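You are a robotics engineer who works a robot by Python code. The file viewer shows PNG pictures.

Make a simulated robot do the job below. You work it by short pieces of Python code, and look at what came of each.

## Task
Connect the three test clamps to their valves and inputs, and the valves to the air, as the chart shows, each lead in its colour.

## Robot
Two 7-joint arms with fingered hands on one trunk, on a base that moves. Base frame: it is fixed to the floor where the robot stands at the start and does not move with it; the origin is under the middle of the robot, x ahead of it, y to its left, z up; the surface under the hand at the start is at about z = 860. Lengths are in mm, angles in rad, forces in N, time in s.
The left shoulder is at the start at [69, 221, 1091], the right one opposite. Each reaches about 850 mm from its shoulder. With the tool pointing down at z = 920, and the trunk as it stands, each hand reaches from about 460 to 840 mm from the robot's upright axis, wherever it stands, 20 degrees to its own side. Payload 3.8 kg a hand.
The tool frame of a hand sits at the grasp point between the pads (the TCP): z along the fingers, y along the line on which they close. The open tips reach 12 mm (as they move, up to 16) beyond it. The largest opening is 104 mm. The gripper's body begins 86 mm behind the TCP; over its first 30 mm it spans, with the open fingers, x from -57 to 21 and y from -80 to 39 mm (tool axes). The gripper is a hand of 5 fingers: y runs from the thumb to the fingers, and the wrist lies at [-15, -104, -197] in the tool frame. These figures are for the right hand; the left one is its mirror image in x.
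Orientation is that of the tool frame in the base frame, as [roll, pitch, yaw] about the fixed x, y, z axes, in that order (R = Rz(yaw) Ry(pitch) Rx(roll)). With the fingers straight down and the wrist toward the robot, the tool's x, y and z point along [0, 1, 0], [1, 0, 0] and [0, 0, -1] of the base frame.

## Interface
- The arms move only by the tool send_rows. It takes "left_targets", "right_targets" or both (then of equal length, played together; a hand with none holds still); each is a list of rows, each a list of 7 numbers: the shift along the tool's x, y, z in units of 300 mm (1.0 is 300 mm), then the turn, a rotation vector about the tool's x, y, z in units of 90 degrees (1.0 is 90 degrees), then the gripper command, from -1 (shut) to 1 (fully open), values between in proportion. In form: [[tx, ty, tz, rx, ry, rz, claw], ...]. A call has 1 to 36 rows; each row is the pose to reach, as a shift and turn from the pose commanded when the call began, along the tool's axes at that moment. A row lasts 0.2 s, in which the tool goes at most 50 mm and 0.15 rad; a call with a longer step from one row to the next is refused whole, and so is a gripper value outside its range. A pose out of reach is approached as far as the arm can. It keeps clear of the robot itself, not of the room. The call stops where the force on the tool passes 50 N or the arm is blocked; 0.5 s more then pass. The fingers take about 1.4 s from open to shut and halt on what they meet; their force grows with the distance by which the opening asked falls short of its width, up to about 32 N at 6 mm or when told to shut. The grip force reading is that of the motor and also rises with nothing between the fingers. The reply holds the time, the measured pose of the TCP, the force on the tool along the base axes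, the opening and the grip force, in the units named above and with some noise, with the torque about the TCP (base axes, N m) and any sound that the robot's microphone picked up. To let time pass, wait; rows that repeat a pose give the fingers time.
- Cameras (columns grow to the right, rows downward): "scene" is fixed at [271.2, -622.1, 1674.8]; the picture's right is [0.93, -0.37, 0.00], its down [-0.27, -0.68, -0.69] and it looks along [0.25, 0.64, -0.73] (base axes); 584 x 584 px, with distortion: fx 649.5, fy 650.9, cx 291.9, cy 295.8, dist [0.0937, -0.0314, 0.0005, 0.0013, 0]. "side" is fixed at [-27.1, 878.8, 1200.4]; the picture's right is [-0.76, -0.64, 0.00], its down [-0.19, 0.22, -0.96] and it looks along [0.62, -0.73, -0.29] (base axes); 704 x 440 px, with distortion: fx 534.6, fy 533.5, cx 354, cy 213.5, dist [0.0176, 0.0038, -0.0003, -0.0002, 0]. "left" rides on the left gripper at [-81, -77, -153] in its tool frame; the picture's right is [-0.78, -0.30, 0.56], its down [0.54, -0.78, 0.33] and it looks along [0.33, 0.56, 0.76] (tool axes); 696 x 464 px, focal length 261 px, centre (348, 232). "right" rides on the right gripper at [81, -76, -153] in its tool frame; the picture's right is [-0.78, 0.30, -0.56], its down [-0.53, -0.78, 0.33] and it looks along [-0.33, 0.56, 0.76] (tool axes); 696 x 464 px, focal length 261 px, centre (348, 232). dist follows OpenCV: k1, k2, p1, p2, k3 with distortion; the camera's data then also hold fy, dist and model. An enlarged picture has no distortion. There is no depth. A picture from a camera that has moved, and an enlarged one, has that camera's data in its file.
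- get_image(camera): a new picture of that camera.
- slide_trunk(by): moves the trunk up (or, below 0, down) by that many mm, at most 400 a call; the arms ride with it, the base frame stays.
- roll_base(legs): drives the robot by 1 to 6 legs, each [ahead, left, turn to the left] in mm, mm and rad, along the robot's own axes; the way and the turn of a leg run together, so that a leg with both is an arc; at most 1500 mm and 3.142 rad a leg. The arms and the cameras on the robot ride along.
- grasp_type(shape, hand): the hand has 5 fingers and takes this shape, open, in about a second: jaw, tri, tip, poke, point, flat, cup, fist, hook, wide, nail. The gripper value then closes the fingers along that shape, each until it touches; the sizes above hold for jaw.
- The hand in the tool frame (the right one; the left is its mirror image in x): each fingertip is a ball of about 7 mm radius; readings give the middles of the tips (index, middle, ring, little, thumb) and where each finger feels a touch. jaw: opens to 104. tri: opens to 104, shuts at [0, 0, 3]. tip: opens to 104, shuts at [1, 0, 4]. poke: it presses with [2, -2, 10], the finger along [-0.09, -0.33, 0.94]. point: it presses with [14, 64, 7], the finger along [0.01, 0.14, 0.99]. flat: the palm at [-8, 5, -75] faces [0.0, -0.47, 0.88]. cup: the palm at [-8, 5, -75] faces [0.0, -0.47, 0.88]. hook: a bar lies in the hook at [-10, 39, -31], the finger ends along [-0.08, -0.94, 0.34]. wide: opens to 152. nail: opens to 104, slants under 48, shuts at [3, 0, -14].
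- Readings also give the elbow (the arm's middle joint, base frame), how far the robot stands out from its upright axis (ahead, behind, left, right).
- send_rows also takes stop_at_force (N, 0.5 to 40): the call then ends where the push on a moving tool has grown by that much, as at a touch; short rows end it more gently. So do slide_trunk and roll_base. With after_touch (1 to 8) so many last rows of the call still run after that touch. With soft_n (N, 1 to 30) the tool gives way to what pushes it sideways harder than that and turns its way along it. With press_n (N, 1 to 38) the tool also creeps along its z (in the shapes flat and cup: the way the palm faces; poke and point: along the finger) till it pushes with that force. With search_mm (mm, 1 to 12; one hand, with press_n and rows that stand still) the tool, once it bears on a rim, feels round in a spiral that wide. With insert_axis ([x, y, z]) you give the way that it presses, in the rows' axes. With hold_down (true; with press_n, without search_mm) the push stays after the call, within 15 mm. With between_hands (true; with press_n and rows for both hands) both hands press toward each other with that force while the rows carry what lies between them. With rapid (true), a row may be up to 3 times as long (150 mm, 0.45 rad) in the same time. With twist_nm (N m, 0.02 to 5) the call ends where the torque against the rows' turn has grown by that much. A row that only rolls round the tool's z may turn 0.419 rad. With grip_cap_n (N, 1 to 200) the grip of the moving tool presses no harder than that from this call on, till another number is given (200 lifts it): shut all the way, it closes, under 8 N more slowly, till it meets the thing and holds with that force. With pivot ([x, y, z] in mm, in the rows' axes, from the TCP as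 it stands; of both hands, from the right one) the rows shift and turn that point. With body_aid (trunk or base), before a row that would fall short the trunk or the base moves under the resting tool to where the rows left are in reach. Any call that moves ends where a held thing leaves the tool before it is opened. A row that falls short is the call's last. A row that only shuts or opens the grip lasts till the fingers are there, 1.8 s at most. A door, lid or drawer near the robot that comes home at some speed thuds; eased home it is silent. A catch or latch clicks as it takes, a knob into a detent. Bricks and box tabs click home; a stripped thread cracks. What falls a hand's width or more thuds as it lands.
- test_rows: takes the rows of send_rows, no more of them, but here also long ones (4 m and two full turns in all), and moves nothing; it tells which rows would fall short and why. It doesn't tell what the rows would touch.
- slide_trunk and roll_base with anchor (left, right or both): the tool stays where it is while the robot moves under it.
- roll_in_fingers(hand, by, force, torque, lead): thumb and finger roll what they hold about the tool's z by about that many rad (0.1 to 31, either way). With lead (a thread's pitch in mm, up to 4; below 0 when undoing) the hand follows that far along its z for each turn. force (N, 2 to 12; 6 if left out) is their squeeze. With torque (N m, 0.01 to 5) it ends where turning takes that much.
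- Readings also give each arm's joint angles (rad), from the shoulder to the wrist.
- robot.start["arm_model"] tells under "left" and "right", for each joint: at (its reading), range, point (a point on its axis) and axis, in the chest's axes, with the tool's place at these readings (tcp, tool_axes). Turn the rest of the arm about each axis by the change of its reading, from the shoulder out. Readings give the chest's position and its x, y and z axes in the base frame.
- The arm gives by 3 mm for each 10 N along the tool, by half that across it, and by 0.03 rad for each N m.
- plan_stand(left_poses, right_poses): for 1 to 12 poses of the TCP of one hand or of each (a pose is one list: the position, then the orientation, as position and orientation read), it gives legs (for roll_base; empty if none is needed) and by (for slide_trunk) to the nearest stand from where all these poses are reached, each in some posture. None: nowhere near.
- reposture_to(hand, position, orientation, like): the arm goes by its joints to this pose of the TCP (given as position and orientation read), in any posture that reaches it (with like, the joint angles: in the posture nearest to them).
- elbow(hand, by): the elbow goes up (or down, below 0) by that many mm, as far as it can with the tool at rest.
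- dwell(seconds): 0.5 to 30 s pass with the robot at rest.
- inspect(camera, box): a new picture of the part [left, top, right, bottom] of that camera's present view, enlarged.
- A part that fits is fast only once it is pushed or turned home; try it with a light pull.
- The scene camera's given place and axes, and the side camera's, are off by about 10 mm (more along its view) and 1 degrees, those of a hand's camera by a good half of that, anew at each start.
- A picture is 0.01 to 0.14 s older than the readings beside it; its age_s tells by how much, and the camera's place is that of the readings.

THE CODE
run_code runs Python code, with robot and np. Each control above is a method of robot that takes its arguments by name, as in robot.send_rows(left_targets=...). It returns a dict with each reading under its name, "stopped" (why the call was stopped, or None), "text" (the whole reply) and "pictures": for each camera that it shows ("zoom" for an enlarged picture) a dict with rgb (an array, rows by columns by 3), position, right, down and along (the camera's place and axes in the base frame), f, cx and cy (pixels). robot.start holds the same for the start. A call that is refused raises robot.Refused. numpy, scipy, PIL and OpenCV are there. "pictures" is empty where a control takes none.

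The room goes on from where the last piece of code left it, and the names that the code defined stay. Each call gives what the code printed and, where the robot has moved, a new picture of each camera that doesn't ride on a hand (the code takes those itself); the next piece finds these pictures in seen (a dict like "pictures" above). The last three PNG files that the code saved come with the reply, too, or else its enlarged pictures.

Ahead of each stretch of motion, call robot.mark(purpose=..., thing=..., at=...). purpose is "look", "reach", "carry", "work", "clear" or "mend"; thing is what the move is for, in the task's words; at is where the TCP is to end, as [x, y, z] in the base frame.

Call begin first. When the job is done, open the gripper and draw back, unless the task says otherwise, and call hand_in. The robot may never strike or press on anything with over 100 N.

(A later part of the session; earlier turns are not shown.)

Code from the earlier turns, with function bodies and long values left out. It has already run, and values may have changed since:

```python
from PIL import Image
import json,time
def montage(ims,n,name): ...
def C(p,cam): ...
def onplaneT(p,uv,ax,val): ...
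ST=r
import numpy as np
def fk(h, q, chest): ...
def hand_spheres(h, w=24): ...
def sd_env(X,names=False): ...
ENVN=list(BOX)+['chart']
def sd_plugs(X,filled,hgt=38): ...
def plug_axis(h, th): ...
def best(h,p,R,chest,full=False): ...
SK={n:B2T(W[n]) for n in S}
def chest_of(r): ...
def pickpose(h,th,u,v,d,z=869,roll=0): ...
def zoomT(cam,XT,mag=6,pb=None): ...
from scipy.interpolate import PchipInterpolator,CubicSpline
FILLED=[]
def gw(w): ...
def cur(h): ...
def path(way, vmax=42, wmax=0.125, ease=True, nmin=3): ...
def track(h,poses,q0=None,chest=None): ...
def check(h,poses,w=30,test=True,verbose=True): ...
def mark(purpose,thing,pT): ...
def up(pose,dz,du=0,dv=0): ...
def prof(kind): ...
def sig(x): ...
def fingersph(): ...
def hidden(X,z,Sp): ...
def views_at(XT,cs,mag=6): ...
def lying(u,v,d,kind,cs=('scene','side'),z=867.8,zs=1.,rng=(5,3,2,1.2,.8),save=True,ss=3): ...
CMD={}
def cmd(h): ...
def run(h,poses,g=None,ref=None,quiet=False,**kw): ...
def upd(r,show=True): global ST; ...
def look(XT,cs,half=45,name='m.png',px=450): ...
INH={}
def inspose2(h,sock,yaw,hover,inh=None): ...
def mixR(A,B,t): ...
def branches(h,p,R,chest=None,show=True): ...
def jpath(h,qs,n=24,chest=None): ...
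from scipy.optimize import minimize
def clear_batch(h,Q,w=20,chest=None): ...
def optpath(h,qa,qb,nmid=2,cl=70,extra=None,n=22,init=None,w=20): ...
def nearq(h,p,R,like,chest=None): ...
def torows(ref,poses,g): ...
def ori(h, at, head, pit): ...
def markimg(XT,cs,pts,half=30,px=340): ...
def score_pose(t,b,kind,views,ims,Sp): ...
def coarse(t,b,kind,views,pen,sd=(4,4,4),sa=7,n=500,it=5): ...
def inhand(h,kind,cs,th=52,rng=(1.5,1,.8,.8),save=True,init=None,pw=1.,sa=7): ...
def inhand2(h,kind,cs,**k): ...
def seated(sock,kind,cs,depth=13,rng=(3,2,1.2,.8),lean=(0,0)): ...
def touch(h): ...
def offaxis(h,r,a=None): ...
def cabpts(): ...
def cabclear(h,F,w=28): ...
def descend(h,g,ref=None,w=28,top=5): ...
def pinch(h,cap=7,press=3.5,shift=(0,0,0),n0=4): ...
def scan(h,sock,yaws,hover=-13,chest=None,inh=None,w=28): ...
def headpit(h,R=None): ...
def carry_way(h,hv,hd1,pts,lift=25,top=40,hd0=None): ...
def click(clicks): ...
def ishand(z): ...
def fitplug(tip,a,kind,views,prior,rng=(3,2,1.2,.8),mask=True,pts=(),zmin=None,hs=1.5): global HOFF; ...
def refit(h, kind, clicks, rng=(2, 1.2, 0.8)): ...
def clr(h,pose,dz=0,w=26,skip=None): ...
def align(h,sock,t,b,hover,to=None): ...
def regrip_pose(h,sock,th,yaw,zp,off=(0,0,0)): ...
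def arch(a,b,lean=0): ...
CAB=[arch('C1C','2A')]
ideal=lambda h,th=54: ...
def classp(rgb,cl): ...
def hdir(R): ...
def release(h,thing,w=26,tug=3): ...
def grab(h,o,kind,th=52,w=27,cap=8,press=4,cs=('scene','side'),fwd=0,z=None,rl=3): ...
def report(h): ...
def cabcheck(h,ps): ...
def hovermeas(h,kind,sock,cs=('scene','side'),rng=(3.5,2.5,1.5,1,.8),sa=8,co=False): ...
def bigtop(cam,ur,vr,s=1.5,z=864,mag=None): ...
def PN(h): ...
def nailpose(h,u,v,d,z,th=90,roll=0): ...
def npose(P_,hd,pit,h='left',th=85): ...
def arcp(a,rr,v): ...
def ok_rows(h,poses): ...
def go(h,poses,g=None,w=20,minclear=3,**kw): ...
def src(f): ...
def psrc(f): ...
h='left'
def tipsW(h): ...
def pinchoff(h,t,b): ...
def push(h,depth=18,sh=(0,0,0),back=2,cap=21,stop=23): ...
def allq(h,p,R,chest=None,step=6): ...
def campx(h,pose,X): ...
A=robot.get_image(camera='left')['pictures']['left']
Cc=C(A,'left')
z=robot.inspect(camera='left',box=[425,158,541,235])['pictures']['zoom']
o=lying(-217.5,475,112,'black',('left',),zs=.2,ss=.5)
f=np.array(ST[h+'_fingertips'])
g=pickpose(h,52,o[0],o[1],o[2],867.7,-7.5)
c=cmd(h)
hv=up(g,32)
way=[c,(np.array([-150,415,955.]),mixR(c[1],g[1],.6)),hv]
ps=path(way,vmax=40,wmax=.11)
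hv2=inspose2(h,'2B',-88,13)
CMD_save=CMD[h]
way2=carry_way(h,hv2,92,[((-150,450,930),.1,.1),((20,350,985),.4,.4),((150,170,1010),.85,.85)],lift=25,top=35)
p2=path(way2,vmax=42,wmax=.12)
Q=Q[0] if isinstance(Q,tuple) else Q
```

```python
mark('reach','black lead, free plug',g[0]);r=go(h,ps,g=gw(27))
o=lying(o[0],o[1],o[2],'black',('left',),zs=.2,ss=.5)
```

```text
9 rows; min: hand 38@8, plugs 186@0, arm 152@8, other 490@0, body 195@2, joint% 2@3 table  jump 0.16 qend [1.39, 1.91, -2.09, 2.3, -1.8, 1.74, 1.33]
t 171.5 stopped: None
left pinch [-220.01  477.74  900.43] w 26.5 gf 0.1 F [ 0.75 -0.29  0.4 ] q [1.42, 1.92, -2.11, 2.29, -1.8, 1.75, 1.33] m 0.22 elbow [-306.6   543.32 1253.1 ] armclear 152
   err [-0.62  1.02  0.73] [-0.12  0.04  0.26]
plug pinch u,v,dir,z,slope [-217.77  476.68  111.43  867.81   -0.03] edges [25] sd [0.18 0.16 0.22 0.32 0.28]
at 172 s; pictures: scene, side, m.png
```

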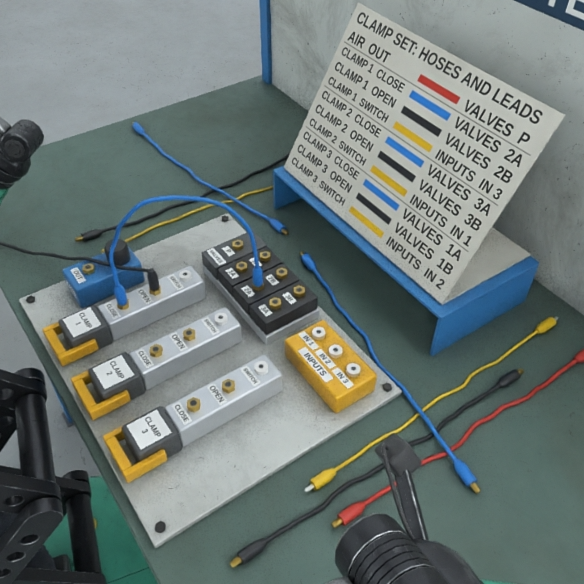

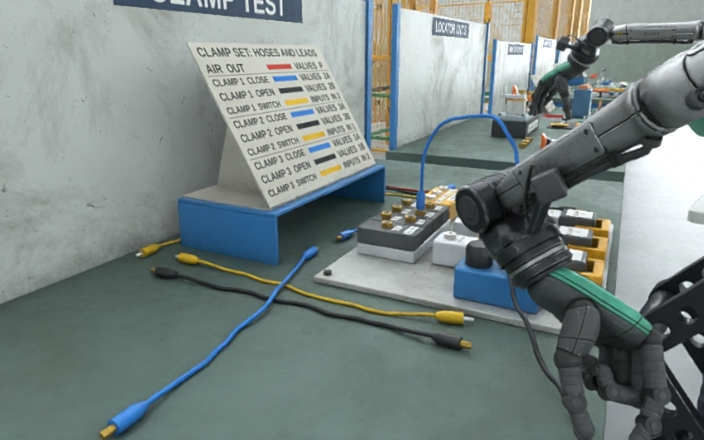

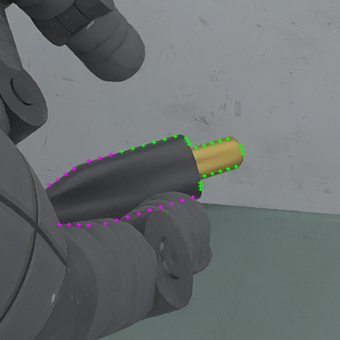

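```python
g=pickpose(h,52,o[0],o[1],o[2],867.7,-6.5);e=cmd(h)[0]-cur(h)[0];g=(g[0]+e*[.6,.6,0],g[1])
run(h,path([cmd(h),up(g,2.5)],vmax=16),g=gw(27))
r=pinch(h,cap=14,press=2,n0=3)
f=np.array(ST[h+'_fingertips']);a0=plug_axis(h,np.radians(52));INH[h]=((f[0]+f[4])/2+a0*30,a0);offaxis(h,r);print(tipsW(h))
t,b,tl=inhand2(h,'black',('left',));report(h);montage(tl,1,'m.png')
```

```text
t 172.8 stopped: None
left pinch [-219.6   477.2   870.23] w 26.5 gf 0.0 F [ 0.12  0.9  -0.6 ] q [1.37, 1.79, -2.17, 2.19, -1.78, 1.64, 1.36] m 0.32 elbow [-274.32  543.57 1249.6 ] armclear 120
   err [-2.17  1.12  0.02] [0.15 0.18 0.24]
t 175.8 stopped: None
  > left_mean force: [-0.02, 0.12, 0.92]
  > left_touch: [[-1.5, 7.1, 3.5], -, -, -, [1.1, -9.5, 3.3]]
  > right_mean force: [-0.02, -0.03, 0.12]
left pinch [-219.57  476.88  868.63] w 10.4 gf 14.3 F [-1.17  0.28  1.6 ] q [1.37, 1.78, -2.17, 2.19, -1.78, 1.63, 1.36] m 0.32 elbow [-270.64  544.73 1247.2 ] armclear 118
   err [-2.15  0.81 -1.58] [0.15 0.18 0.24]
   contact angles (+ outward) [-14.   0.] tips [-1.2 11.1  4.4] [  1.4 -14.3   3.2] gap 25.6
(array([-230.34,  474.02,  867.67]), array([-205.78,  480.77,  869.83]))
tip [-227.09  502.24  871.49] moved in hand [ 2.04 -3.04  2.63] lean [-19.43  53.86] edges [26] sd [1.08 0.5  2.69 0.39 1.15]
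in hand: theta 49.5 skew -1.6 pinch from tip 26.3 lateral -0.2 outward -3.7
at 176 s; pictures: scene, side, m.png
```

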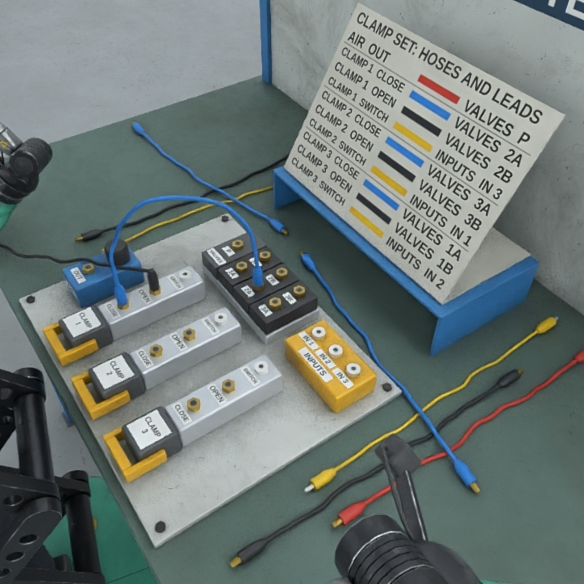

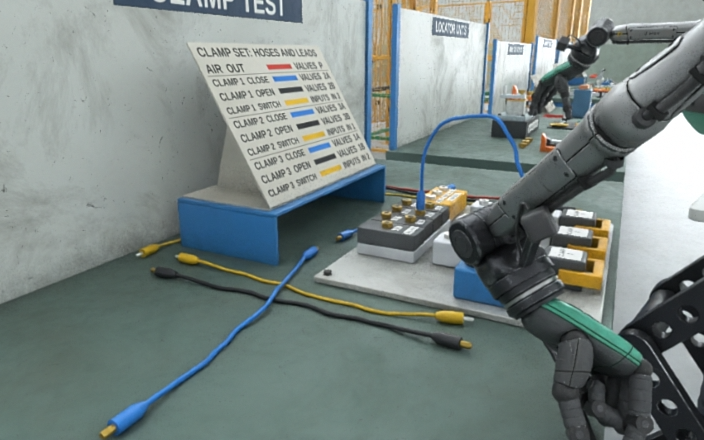

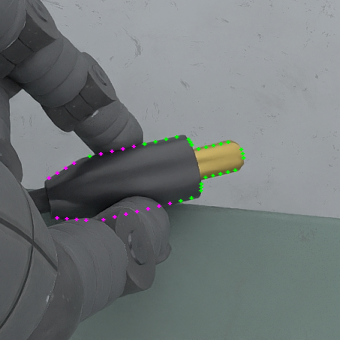

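```python
INH[h]=((f[0]+f[4])/2+a0*29.5+np.array([-.6,0,-.8])*0.7,a0);CAB.pop()
hv2=inspose2(h,'2B',-87,13)
for pts in ([((-150,440,935),.1,.1),((0,330,990),.4,.35),((140,160,1012),.85,.8)],
            [((-150,430,935),.0,.1),((-20,310,990),.2,.35),((130,150,1012),.7,.8)],
            [((-150,430,935),-.3,.1),((-20,310,990),-.3,.35),((130,150,1012),.5,.8)],
            [((-150,430,935),.1,.05),((-20,310,990),.3,.2),((130,150,1012),.7,.7)],):
    way2=carry_way(h,hv2,93,pts,lift=22,top=35);p2=path(way2,vmax=42,wmax=.12);check(h,p2,20);cabcheck(h,p2)
```

```text
21 rows; min: hand 18@0, plugs 13@20, arm 49@20, other 445@20, body 196@20, joint% 9@8 table  jump 0.44 qend [1.17, 0.5, -1.15, 0.87, -0.95, 1.66, 0.26]
   test: every row is in reach
   cable clear min 6@19
20 rows; min: hand 19@0, plugs 13@19, arm 53@19, other 446@19, body 205@4, joint% 20@4 table  jump 0.32 qend [1.47, 0.52, -1.83, 0.87, -0.4, 1.51, 0.08]
   test: every row is in reach
   cable clear min 6@18
21 rows; min: hand 18@0, plugs 13@20, arm 49@20, other 444@20, body 192@20, joint% 25@3 table  jump 0.56 qend [1.14, 0.49, -1.07, 0.87, -1.01, 1.68, 0.28]
   test: every row is in reach
   cable clear min 6@19
22 rows; min: hand 18@0, plugs 13@21, arm 50@21, other 446@21, body 199@5, joint% 6@7 table  jump 0.32 qend [1.24, 0.52, -1.31, 0.87, -0.82, 1.62, 0.23]
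   test: every row is in reach
   cable clear min 6@20
at 176 s; pictures: scene, side
```

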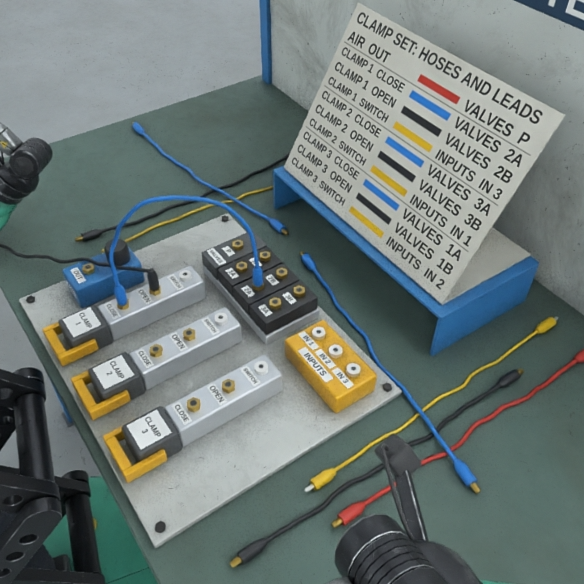

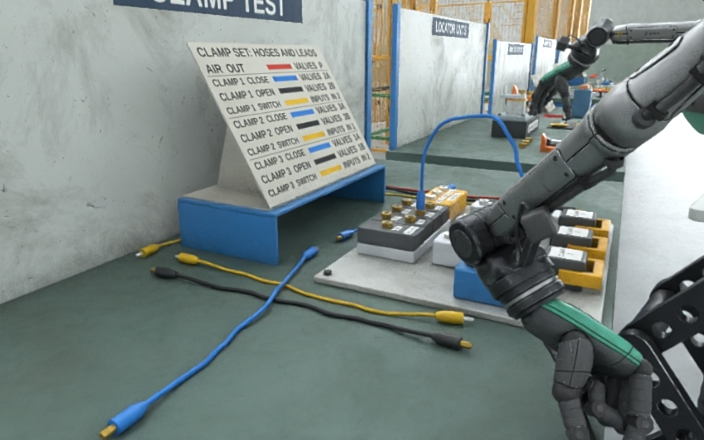

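```python
way2=carry_way(h,hv2,93,[((-150,430,935),.0,.1),((-20,310,990),.2,.35),((130,150,1012),.7,.8)],lift=22,top=35);p2=path(way2,vmax=42,wmax=.12)
mark('carry','black lead to VALVES 2B',hv2[0]);r=go(h,p2,g=-1,grip_cap_n=15);offaxis(h,r)
t,b=hovermeas(h,'black','2B',co=True)
```

```text
20 rows; min: hand 19@0, plugs 13@19, arm 53@19, other 446@19, body 205@4, joint% 20@4 table  jump 0.32 qend [1.47, 0.52, -1.83, 0.87, -0.4, 1.51, 0.08]
t 179.1 stopped: stopped in row 15 (left hand): the held thing left the tool; the commanded pose is now the measured one
left pinch [ 103.47  189.1  1008.24] w 0.1 gf 8.9 F [0.12 0.07 1.  ] q [1.54, 1.08, -1.62, 1.49, -0.88, 1.63, 0.67] m 0.38 elbow [ -84.84  448.6  1240.9 ] armclear 168
   err [-57.58 181.77  41.27] [27.53  2.28  7.72]
   no touch
in hand: theta 34.6 skew -4.7 pinch from tip 25.2 lateral 0.3 outward -5.6
tip-socket [-50.75 190.2   61.28] lean [ 3.78 10.98] edges [16, 2, 3] sd [0.42 0.58 0.42 0.56 1.61] [array([ 0.07, -0.02,  0.02])]
at 179 s; pictures: scene, side, m.png
```

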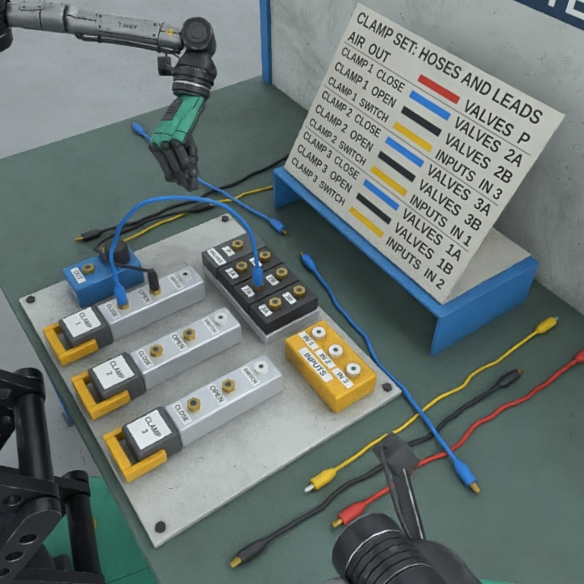

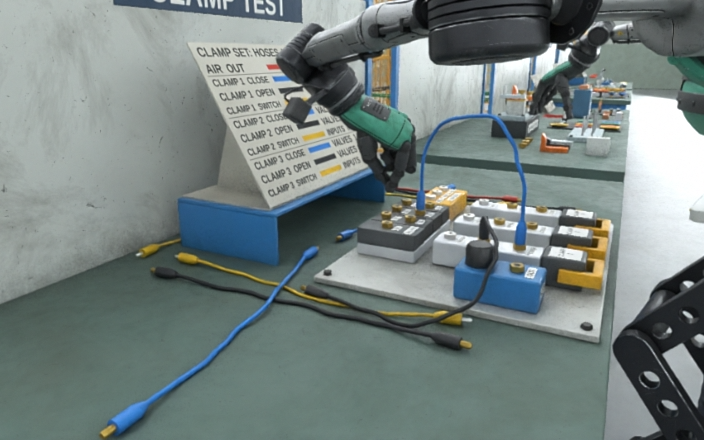

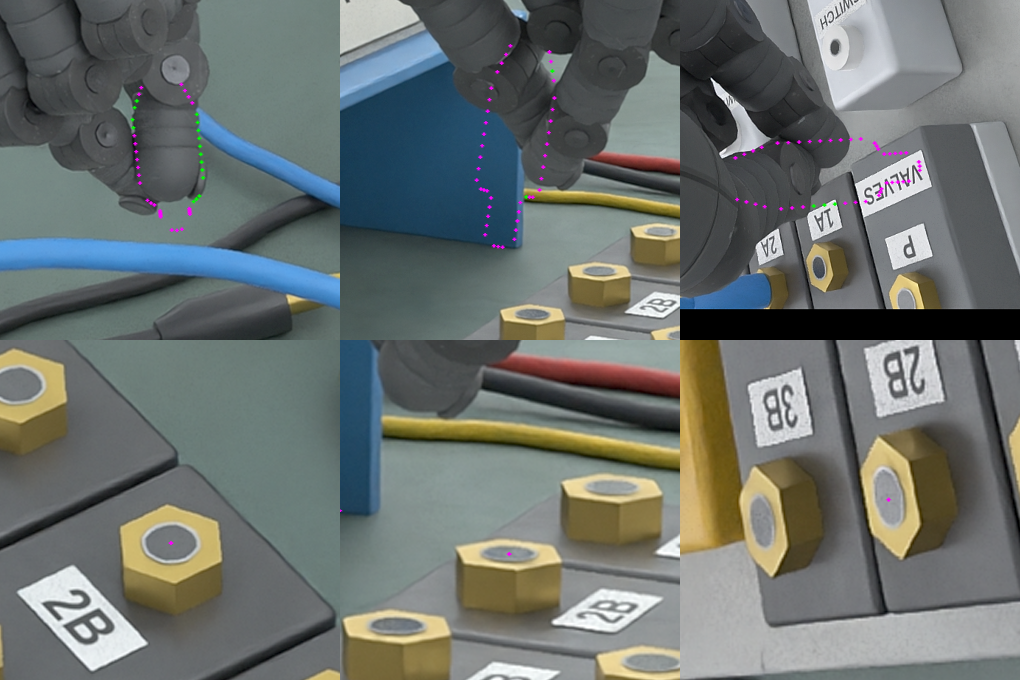

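```python
print(r['text'])
a=bigtop('scene',(-130,300),(60,420),2.2,866,2);b_=zoomT('side',(30,250,890),2)['rgb']
Image.fromarray(a).save('a.png');Image.fromarray(b_).resize((1408,880)).save('b.png')
```

```text
time: 179.1
left_position: [430.9, 258.0, 1011.7]
left_orientation: [-3.122, -0.426, -1.154]
left_ft_force: [0.1, 0.1, 1.0]
left_ft_torque: [-0.02, -0.01, 0.03]
left_width: 0.1
left_grip_force: 8.9
left_shape: tip
left_fingertips: [[-3.7, 0.9, 3.0], [8.5, -3.8, -47.3], [25.2, -7.4, -56.2], [36.0, -7.8, -61.3], [7.2, -0.9, 1.2]]
left_joint angles: [1.536, 1.075, -1.62, 1.487, -0.878, 1.63, 0.667]
left_elbow: [187.1, 464.0, 1240.9]
right_position: [493.1, -519.6, 1051.6]
right_orientation: [-3.141, -0.005, 1.224]
right_ft_force: [0.3, 0.0, 0.2]
right_ft_torque: [-0.05, -0.05, -0.01]
right_width: 103.8
right_grip_force: 0.1
right_shape: jaw
right_fingertips: [[6.1, 58.2, 3.0], [-10.9, 58.9, 4.4], [-27.7, 58.8, 0.3], [-43.1, 57.3, -19.2], [-0.2, -59.0, 2.1]]
right_joint angles: [0.977, 1.532, -0.932, 1.663, -1.916, 1.007, -2.574]
right_elbow: [62.1, -512.1, 1247.6]
left joints allow a turn about the tool's z of: [3.665, -2.094]
trunk travel left (down, up): [-327.0, 130.0]
robot x, y, heading: [0.1, 1.4, 0.003]
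stands out: [564.0, 316.0, 528.0, 589.0]
chest position: [-18.8, 1.3, 1256.0]
chest axes: [[0.999, -0.0003, -0.0446], [0.0003, 1.0, -0.0006], [0.0446, 0.0006, 0.999]]
stopped in row 15 (left hand): the held thing left the tool; the commanded pose is now the measured one
at 179 s; pictures: a.png, b.png
```

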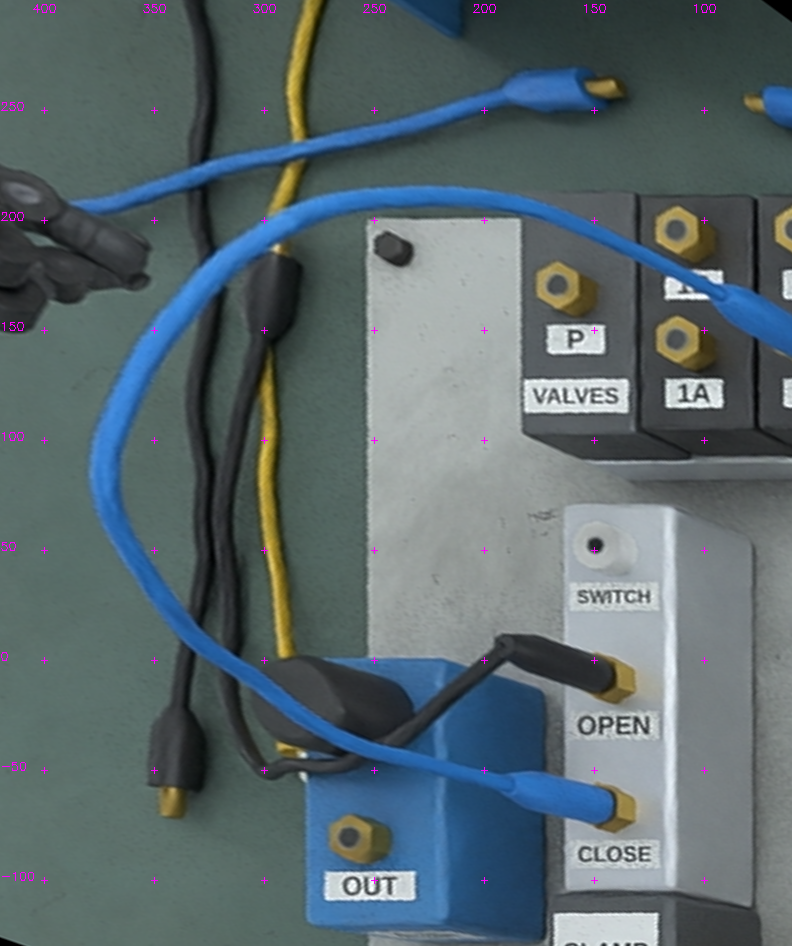

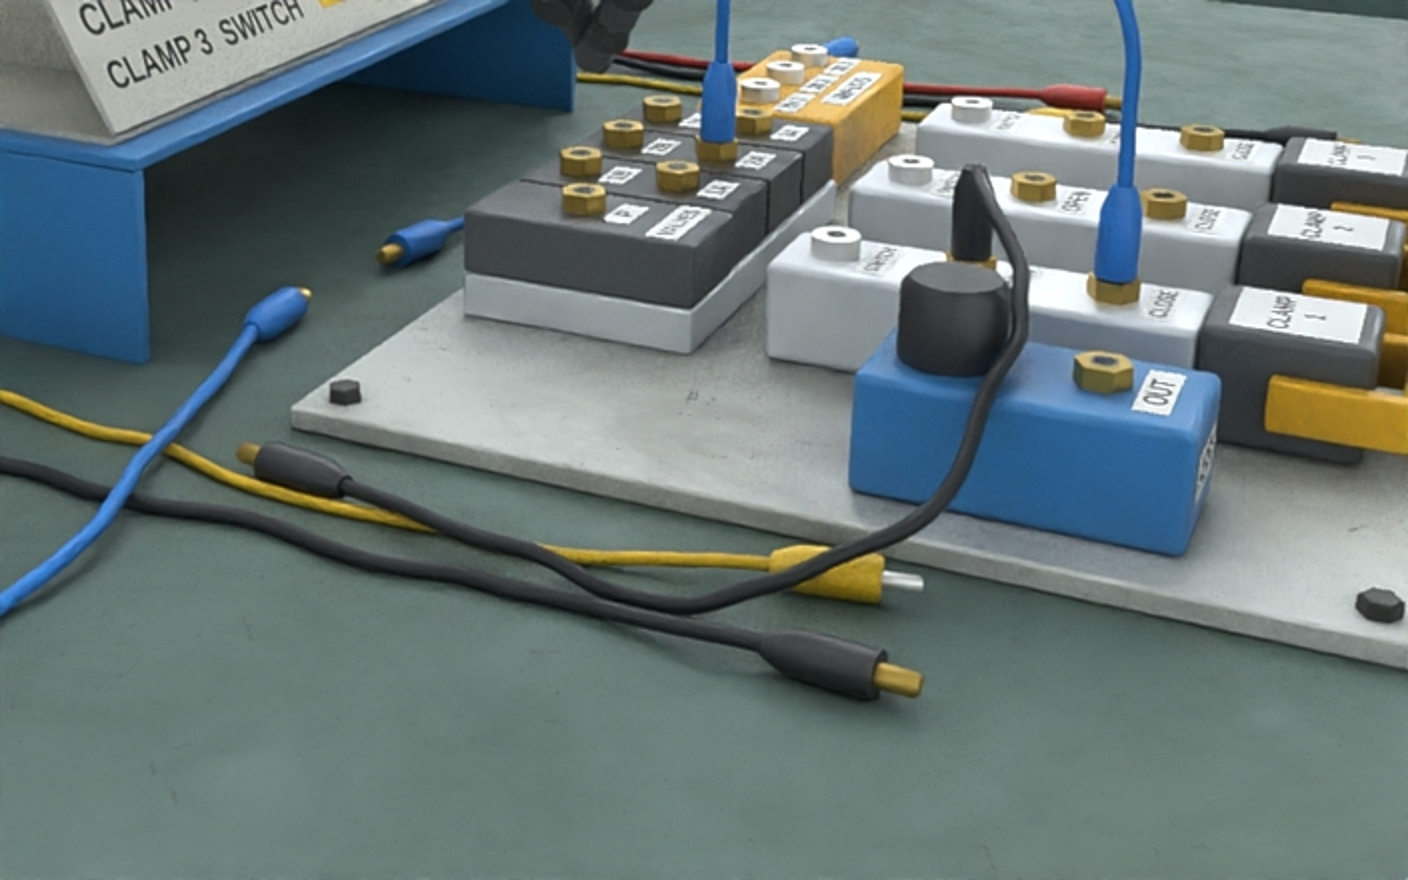

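```python
o=lying(166,292,-8,'black',('scene','side'),z=872,zs=3,ss=8);print(o)
print(cur(h)[0],ST['left_joint angles'])
g=pickpose(h,52,o[0],o[1],o[2],o[3],-1.5);branches(h,*g);clr(h,g,0,27)
```

```text
plug pinch u,v,dir,z,slope [166.53 295.32  -9.49 868.38  -2.71] edges [16, 34] sd [0.29 0.18 0.11 0.26 0.24]
(np.float64(166.5255574021869), np.float64(295.324802386848), np.float64(-9.494459958802475), np.float64(868.3798333153107), np.float64(-2.7106303644287637))
[ 103.12  190.63 1011.7 ] [1.536, 1.075, -1.62, 1.487, -0.878, 1.63, 0.667]
   q6+1 0.16 [-0.07, 0.05, 0.09, 1.95, 2.54, 1.27, -1.32] elbow [-303.47  271.56  961.36]
   q6-1 0.16 [-0.07, 0.05, 0.09, 1.95, -0.6, -1.27, 1.83] elbow [-303.47  271.56  961.36]
clear env 9 table [ 44.  22. -44.] | nuts 93 [  15. -104. -197.] | plugs 94 [  15. -104. -197.]
at 179 s; pictures: m.png
```

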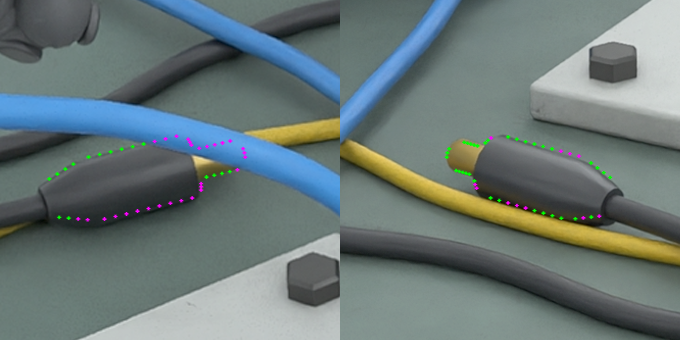

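```python
def allq(h,p,R,chest=None,step=6,smin=.03):
    q,s=best(h,p,R,chest or chest_of(ST),True)
    for sg_ in(1,-1):
        k=np.flatnonzero((np.sign(q[:,5])==sg_)&(s>smin))
        for i in k[::step]:print('   ',round(float(s[i]),2),q[i].round(2).tolist(),fk(h,q[i],chest or chest_of(ST))['E'].round())
for th_,d_ in((52,-9.5),(56,-5)):
    g=pickpose(h,th_,o[0],o[1],d_,868,-1.5);print(th_,d_);allq(h,*g,step=4,smin=-.3)
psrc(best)
```

```text
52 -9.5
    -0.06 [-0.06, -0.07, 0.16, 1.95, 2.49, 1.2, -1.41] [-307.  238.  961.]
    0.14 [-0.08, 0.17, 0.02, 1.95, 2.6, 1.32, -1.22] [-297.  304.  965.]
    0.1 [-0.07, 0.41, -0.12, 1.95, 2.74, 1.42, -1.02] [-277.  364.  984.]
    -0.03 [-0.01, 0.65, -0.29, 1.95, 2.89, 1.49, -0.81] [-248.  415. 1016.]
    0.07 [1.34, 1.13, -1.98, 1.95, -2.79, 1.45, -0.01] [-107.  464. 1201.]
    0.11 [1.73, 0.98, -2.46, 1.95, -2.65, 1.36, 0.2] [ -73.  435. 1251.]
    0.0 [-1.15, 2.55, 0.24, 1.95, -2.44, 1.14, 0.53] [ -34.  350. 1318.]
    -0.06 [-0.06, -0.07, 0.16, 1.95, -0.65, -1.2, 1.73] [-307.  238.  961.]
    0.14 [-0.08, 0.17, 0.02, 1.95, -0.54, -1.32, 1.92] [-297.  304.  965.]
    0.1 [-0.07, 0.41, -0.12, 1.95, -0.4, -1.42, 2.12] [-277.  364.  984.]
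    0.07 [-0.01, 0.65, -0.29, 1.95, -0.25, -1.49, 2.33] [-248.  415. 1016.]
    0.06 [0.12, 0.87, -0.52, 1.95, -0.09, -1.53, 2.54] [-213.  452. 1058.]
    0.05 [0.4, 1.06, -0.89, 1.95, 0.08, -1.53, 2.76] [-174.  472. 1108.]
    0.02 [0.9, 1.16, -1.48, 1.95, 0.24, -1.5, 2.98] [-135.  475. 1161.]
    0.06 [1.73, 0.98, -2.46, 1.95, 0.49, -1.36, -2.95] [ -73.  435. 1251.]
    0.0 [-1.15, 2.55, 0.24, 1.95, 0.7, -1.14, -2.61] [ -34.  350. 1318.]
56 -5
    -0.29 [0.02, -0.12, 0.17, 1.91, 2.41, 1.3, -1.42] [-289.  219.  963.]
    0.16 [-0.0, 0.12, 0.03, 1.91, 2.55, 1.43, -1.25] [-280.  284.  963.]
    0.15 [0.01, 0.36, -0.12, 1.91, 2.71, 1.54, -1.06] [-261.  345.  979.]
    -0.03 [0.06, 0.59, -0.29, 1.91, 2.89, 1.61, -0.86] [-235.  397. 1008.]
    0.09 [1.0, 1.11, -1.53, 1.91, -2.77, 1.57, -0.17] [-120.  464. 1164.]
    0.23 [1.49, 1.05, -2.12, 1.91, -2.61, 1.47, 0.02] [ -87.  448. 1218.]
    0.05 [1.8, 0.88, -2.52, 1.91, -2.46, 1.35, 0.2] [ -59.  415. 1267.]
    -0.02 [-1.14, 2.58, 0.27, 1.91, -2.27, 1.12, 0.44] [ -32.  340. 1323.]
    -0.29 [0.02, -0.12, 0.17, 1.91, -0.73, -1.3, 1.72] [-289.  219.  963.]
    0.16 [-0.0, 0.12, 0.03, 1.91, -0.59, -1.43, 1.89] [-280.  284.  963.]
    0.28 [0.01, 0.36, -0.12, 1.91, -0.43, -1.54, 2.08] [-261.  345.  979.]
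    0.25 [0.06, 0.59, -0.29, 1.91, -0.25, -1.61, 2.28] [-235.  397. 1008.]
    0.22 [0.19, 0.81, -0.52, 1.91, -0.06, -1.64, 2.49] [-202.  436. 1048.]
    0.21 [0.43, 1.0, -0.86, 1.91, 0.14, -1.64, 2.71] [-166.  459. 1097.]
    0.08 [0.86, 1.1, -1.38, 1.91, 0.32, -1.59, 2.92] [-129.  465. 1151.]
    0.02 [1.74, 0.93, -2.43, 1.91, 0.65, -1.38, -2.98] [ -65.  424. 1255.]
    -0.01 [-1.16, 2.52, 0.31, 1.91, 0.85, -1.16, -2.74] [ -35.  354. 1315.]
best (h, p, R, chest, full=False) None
at 179 s; pictures: none, as the robot has not moved
```

```python
g=pickpose(h,53,o[0],o[1],-7.5,868,-1.5);c=cur(h);hv=up(g,32)
way=[c,(np.array([130,262,975.]),mixR(c[1],g[1],.6)),hv];ps=path(way,vmax=40,wmax=.125)
INH[h]=ideal(h,53);at=INH[h][1]
def opose(h,pinchpos,head,pit):
    R=ori(h,INH[h][1],head,pit);return np.array(pinchpos,float)-R@np.array([0,-1.5,3.8]),R
hv2=inspose2(h,'2B',-87,13)
way2=[g,up(g,20),opose(h,(166,290,950),15,28),opose(h,(160,250,1015),45,62),opose(h,(168,130,1022),75,84),up(hv2,35),hv2]
p2=path(way2,vmax=42,wmax=.13);print(len(ps),len(p2))
allp=ps+[up(g,16),g]+p2;check(h,allp,20,test=False);print(ok_rows(h,allp));cabcheck(h,allp)
Q=track(h,allp);Q=Q[0] if isinstance(Q,tuple) else Q;print(np.array(Q)[::3])
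```

```text
19 23
44 rows; min: hand 10@20, plugs 14@43, arm 23@20, other 441@37, body 204@37, joint% -8@36 table  jump 0.23 qend [1.56, 0.49, -2.07, 0.86, -0.19, 1.49, -0.01]
(False, 'left hand would fall short: row 30, 31 (row 30: joint 3, 6 at its end (1 is at the shoulder); short by 33.0 mm and 0.175 rad; another posture of the arm reaches the last pose; with body_aid the robot looks for a place from which the rows are in reach)')
   cable clear min 7@42
[[ 1.53  1.07 -1.6   1.49 -0.91  1.65  0.66]
 [ 1.58  1.04 -1.62  1.54 -1.13  1.75  0.52]
 [ 1.73  1.02 -1.83  1.65 -1.33  1.73  0.35]
 [ 1.8   1.03 -1.96  1.79 -1.6   1.69  0.23]
 [ 1.74  1.07 -1.99  1.94 -1.96  1.66  0.12]
 [ 1.75  1.08 -2.21  2.01 -2.33  1.53  0.07]
 [ 1.65  1.09 -2.25  2.01 -2.63  1.47  0.04]
 [ 1.62  1.05 -2.27  1.96 -2.65  1.44  0.09]
 [ 1.73  1.   -2.13  1.86 -2.17  1.6  -0.14]
 [ 1.76  0.87 -2.04  1.56 -1.76  1.78 -0.31]
 [ 1.84  0.73 -2.13  1.22 -1.32  1.89 -0.43]
 [ 1.85  0.51 -2.41  0.81 -0.79  2.   -0.57]
 [ 1.69  0.46 -2.25  0.56 -0.52  2.09 -0.39]
 [ 1.67  0.48 -2.14  0.72 -0.25  1.82 -0.09]
 [ 1.59  0.5  -2.07  0.88 -0.19  1.49  0.  ]]
at 179 s; pictures: scene, side
```

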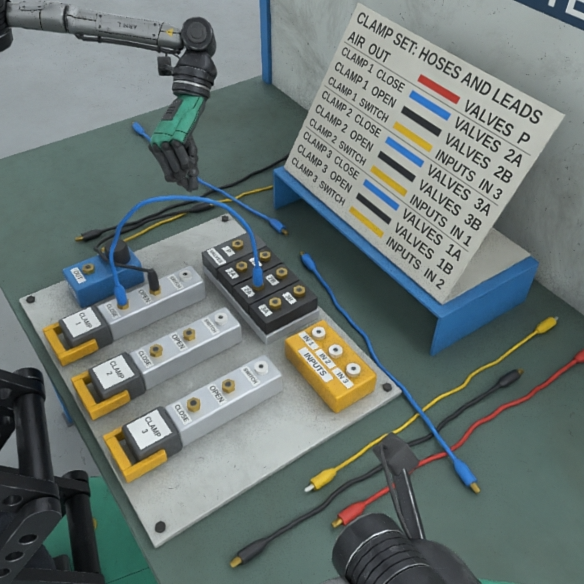

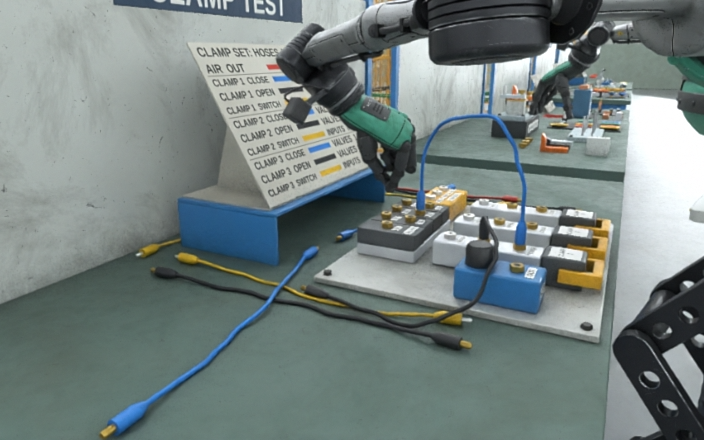

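```python
EIc,Wc,NR,LC=2300.,2.5e-4,24,412.
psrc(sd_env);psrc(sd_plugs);print(ENVN)
def envd(X):
    d=sd_env(X)
    if FILLED:d=np.minimum(d,sd_plugs(X,FILLED,34)+1)
    return d
def rod(X0,A,B,mu=2e-4,it=250):
    """A,B: (point or None, outgoing tangent or None). A is the held end (point given). X0: start shape from A to B."""
    l=LC/NR;pa,ta=A;pb,tb=B;T0=np.diff(X0,axis=0);T0/=np.linalg.norm(T0,axis=1)[:,None];m=np.full(NR+1,Wc*l)
    if pb is None:m[-1]+=.09
    def f(x):
        Y=x.reshape(-1,3);nn=np.linalg.norm(Y,axis=1)[:,None];T=Y/nn;X=pa+np.r_[[[0,0,0]],np.cumsum(T*l,0)];k=EIc/l
        D=np.diff(T,axis=0);E=.5*k*(D**2).sum();gT=np.zeros_like(T);gT[1:]+=k*D;gT[:-1]-=k*D
        if ta is not None:d=T[0]-ta;E+=k*(d@d);gT[0]+=2*k*d
        if tb is not None:d=T[-1]+tb;E+=k*(d@d);gT[-1]+=2*k*d
        gX=np.zeros_like(X);E+=(m*(X[:,2]-860)).sum();gX[:,2]+=m
        if pb is not None:d=X[-1]-pb;E+=.5*.5*(d@d);gX[-1]+=.5*d
        d=X-X0;s=np.sqrt((d**2).sum(1)+4);e4=envd(np.concatenate([X,X+[.3,0,0],X+[0,.3,0],X+[0,0,.3]])).reshape(4,-1);pen=np.maximum(0,3-e4[0])
        if pb is not None:pen[-2:]=0
        E+=.5*.05*(pen**2).sum();gX-=.05*pen[:,None]*((e4[1:]-e4[0])/.3).T
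        fr=cont*m*.6+mu;E+=(fr*s).sum();gX+=fr[:,None]*d/s[:,None]
        gT+=l*np.cumsum(gX[:0:-1],0)[::-1];gY=(gT-T*(gT*T).sum(1)[:,None])/nn+20*(nn-1)*T;E+=10*((nn-1)**2).sum()
        return E,gY.ravel()
    cont=(envd(X0)<5)*1.
    s=minimize(f,T0.ravel(),jac=True,method='L-BFGS-B',options=dict(maxiter=it));T=s.x.reshape(-1,3);T/=np.linalg.norm(T,axis=1)[:,None]
    X=pa+np.r_[[[0,0,0]],np.cumsum(T*l,0)];M=np.zeros(3) if ta is None else 2*EIc/l*np.cross(ta,T[0]);return X,M
def resamp(P_):
    P_=np.array(P_,float);t=np.r_[0,np.cumsum(np.linalg.norm(np.diff(P_,axis=0),axis=1))];return PchipInterpolator(t,P_)(np.linspace(0,t[-1],NR+1))
def simcarry(h,ps,X0,B,rigid=True,step=1,show=True,w=14):
    X=X0;out=[];t,a=INH[h];Hs=hand_spheres(h,w)
    for i in range(0,len(ps),step):
        p,R=ps[i];tail=p+R@(t-a*49);X,M=rod(X,(tail,-(R@a) if rigid else None),B);n=np.cross(R[:,1],R@a)
        S=Hs[:,:3]@R.T+p;hc=(np.linalg.norm(X[2:,None]-S[None],axis=2)-Hs[:,3]).min()-3;out.append(X)
        if show:print(i,(p+R@[0,-1.5,3.8]).round(),'pivot %.0f skew %.0f'%(M@R[:,1],M@n),'hand-cable %.0f'%hc,'mid',X[NR//2].round(),'end',X[-1].round(),'env %.0f'%envd(X[1:-2]).min())
    return out
X0=resamp([(148,298,868),(100,308,866),(50,315,864),(0,305,868),(-45,250,900),(-58,200,928),(-45,150,948),(-23,96,956)]);B=(SK['C1O']+[0,0,36],None)
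t0=time.time()
way2=[g,up(g,20),opose(h,(166,290,950),18,26),opose(h,(155,250,1012),58,56),opose(h,(155,130,1020),92,78),up(hv2,35),hv2]
p2=path(way2,vmax=42,wmax=.13);out=simcarry(h,[g]+p2,X0,B);print(time.time()-t0)
allp=ps+[up(g,16),g]+p2;check(h,allp,20,test=False);print(ok_rows(h,allp))
```

```text
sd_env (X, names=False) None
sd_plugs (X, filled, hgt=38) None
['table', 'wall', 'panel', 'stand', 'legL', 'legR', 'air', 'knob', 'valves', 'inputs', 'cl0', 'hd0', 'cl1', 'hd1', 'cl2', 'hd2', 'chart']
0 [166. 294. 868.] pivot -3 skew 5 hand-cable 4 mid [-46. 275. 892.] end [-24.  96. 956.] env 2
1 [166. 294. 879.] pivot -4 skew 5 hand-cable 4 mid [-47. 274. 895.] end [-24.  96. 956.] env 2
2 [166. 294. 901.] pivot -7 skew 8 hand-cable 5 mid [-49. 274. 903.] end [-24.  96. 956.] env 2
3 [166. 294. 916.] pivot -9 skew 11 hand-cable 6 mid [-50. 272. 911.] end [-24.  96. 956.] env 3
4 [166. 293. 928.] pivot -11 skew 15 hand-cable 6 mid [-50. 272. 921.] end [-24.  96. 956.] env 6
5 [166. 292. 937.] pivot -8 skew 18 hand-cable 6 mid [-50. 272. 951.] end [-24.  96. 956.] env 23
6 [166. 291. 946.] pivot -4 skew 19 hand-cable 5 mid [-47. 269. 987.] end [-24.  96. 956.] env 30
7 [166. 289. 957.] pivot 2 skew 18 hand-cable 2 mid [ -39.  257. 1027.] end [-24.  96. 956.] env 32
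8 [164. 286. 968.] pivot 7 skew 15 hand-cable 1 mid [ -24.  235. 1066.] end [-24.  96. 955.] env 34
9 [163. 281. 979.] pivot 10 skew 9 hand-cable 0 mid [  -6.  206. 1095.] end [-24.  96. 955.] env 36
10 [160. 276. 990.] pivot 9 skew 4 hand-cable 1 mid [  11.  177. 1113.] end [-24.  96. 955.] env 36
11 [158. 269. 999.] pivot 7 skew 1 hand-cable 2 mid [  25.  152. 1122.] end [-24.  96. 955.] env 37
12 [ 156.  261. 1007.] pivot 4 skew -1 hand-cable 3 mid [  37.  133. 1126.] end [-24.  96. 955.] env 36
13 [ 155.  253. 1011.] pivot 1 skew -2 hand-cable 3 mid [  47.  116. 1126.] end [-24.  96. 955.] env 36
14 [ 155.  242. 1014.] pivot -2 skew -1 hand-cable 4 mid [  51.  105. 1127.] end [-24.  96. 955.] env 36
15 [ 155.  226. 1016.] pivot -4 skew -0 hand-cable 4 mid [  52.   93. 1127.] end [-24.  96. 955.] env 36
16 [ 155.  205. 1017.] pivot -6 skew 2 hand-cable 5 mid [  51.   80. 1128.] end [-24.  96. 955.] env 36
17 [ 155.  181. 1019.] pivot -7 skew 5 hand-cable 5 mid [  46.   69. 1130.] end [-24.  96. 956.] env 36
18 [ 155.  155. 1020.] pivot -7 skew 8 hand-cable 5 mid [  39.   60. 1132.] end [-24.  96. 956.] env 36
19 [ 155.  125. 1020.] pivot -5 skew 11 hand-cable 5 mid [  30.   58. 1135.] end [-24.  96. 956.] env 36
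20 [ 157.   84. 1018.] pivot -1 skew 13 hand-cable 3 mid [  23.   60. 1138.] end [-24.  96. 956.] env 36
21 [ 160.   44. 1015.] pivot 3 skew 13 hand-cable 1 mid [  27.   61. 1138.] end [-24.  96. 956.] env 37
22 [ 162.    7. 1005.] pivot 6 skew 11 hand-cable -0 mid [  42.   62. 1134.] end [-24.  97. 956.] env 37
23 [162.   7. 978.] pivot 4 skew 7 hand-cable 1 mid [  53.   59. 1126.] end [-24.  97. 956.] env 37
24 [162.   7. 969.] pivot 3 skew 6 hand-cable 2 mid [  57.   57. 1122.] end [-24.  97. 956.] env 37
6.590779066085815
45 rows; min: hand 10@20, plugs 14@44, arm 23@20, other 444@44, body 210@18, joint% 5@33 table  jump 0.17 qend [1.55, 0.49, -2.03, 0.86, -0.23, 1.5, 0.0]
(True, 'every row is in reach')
at 179 s; pictures: scene, side
```

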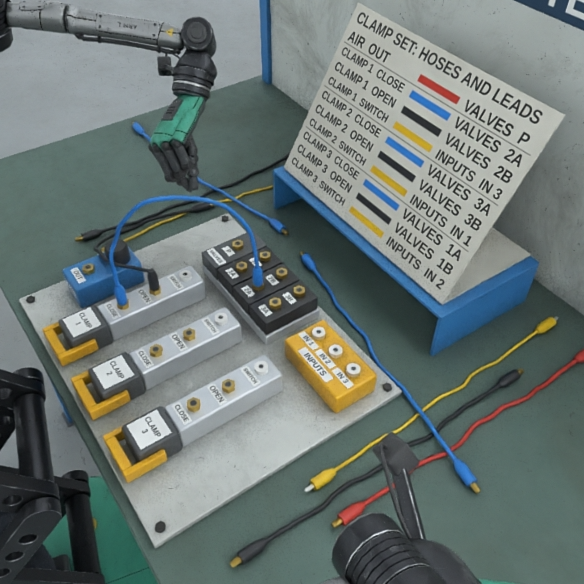

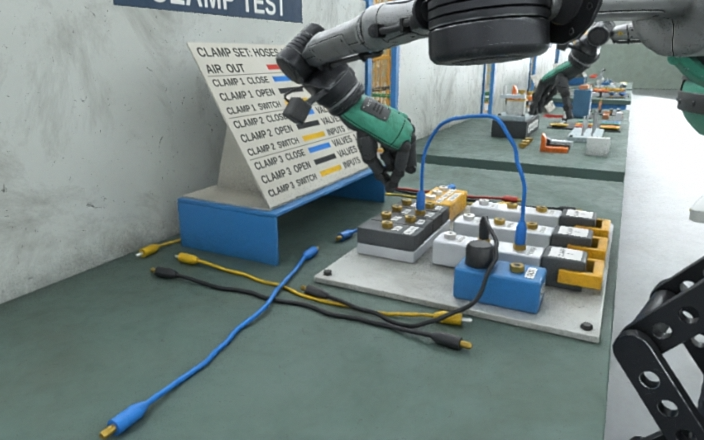

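```python
g6=pickpose(h,52,-217.8,476.7,111.4,868,-6.5);INH[h]=ideal(h,52);CMD[h]=g6
w6=carry_way(h,inspose2(h,'2B',-87,13),93,[((-150,430,935),.0,.1),((-20,310,990),.2,.35),((130,150,1012),.7,.8)],lift=22,top=35);p6=path(w6,vmax=42,wmax=.12);CMD[h]=None
X6=resamp([(-211,460,868),(-180,385,866),(-140,300,885),(-80,195,925),(-23,96,956)])
o6=simcarry(h,[g6]+p6[:16],X6,B);INH[h]=ideal(h,53)
```

```text
0 [-216.  477.  868.] pivot 15 skew -10 hand-cable -0 mid [-119.  279.  907.] end [-26. 101. 954.] env 6
1 [-216.  477.  880.] pivot 10 skew -8 hand-cable 1 mid [-118.  278.  911.] end [-25.  99. 955.] env 9
2 [-204.  469.  908.] pivot -13 skew 7 hand-cable 5 mid [-129.  260.  893.] end [-23.  96. 956.] env -1
3 [-171.  448.  923.] pivot -29 skew 16 hand-cable 10 mid [-126.  248.  873.] end [-23.  96. 956.] env -5
4 [-139.  425.  937.] pivot -15 skew 21 hand-cable 6 mid [-151.  212.  896.] end [-23.  96. 956.] env 2
5 [-110.  399.  952.] pivot -9 skew 29 hand-cable 5 mid [-161.  200.  914.] end [-23.  96. 956.] env -0
6 [-81. 372. 965.] pivot 2 skew 33 hand-cable -0 mid [-161.  193.  944.] end [-23.  96. 955.] env -1
7 [-52. 344. 977.] pivot 14 skew -15 hand-cable 0 mid [  44.  179. 1086.] end [-23.  96. 955.] env 35
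8 [-23. 315. 985.] pivot 11 skew -14 hand-cable 1 mid [  61.  144. 1091.] end [-23.  96. 955.] env 34
9 [  5. 289. 991.] pivot 8 skew -12 hand-cable 2 mid [  70.  111. 1094.] end [-23.  96. 955.] env 34
10 [ 34. 264. 996.] pivot 3 skew -10 hand-cable 2 mid [  73.   82. 1095.] end [-24.  96. 955.] env 34
11 [  62.  240. 1001.] pivot -1 skew -7 hand-cable 3 mid [  71.   59. 1097.] end [-24.  96. 955.] env 34
12 [  88.  215. 1005.] pivot -5 skew -3 hand-cable 4 mid [  64.   43. 1102.] end [-24.  96. 955.] env 34
13 [ 110.  188. 1007.] pivot -7 skew 1 hand-cable 4 mid [  52.   35. 1110.] end [-24.  96. 955.] env 35
14 [ 128.  158. 1009.] pivot -7 skew 6 hand-cable 4 mid [  38.   36. 1120.] end [-24.  96. 955.] env 35
15 [ 140.  120. 1009.] pivot -5 skew 9 hand-cable 4 mid [  24.   40. 1128.] end [-24.  96. 956.] env 36
16 [ 149.   80. 1008.] pivot -1 skew 11 hand-cable 2 mid [  20.   46. 1133.] end [-24.  96. 956.] env 36
at 179 s; pictures: none, as the robot has not moved
```

```python
mark('mend','black lead, free plug',g[0]);r=go(h,ps,g=gw(27),ref=cur(h))
o2=lying(o[0],o[1],o[2],'black',('left',),z=o[3],zs=.4,ss=2)
```

```text
19 rows; min: hand 38@18, plugs 106@18, arm 53@18, other 477@7, body 210@18, joint% 23@18 panel  jump 0.14 qend [1.65, 1.09, -2.25, 2.01, -2.63, 1.47, 0.04]
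t 183.6 stopped: None
left pinch [166.65 295.32 899.66] w 26.9 gf 0.0 F [-0.68 -0.25  0.7 ] q [1.53, 1.13, -2.11, 2.01, -2.68, 1.49, -0.01] m 0.18 elbow [ -99.49  465.35 1230.6 ] armclear 53
   err [ 0.13 -0.01 -0.33] [ 0.1   0.02 -0.2 ]
plug pinch u,v,dir,z,slope [165.35 294.5   -9.85 868.4   -0.59] edges [24] sd [0.21 0.25 0.48 0.67 0.52]
at 184 s; pictures: scene, side, m.png
```

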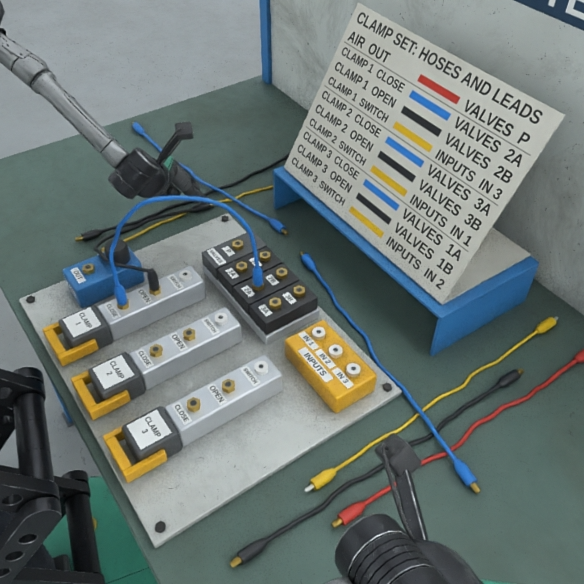

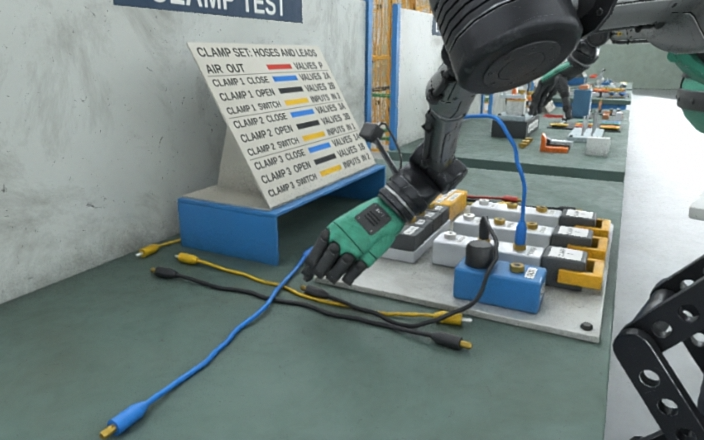

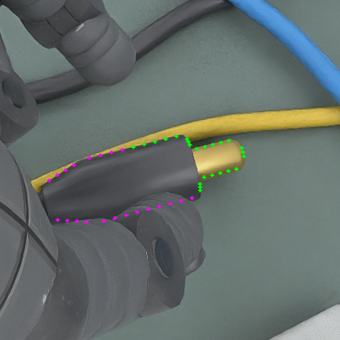

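```python
oo=((o[0]+o2[0])/2,(o[1]+o2[1]*2)/3,-8.5)
r=grab(h,oo,'black',th=53,w=27,cap=14,press=5,rl=1.5,fwd=1);offaxis(h,r)
```

```text
t 184.7 stopped: None
left pinch [168.77 293.85 870.47] w 26.9 gf 0.1 F [-0.05 -0.19  0.  ] q [1.51, 1.08, -2.17, 1.95, -2.7, 1.44, 0.05] m 0.16 elbow [ -94.06  453.83 1219.7 ] armclear 24
   err [ 1.75 -1.79 -0.71] [ 0.09 -0.1   0.29]
t 186.7 stopped: None
  > left_mean force: [-0.45, 1.0, 4.54]
  > left_touch: [[-2.5, 8.8, 6.3], -, -, -, [0.5, -7.8, 5.4]]
  > right_mean force: [0.08, -0.18, -0.01]
left pinch [166.76 294.44 869.78] w 2.3 gf 14.0 F [-1.54  1.3   3.1 ] q [1.51, 1.08, -2.17, 1.95, -2.71, 1.44, 0.05] m 0.15 elbow [ -93.19  452.8  1220.8 ] armclear 23
   err [-0.26 -1.19 -1.41] [ 0.25 -0.29 -0.03]
tips [-1.8 12.1  4.7] [  0.1 -14.    4.7]
in hand: theta 52.3 skew -3.3 pinch from tip 29.2 lateral 3.7 outward 0.2
edges [12, 12, 8] [array([0.72, 4.86, 2.11])]
   contact angles (+ outward) [11. 10.] tips [-1.8 12.1  4.7] [  0.1 -14.    4.7] gap 26.2
at 187 s; pictures: scene, side, m.png
```

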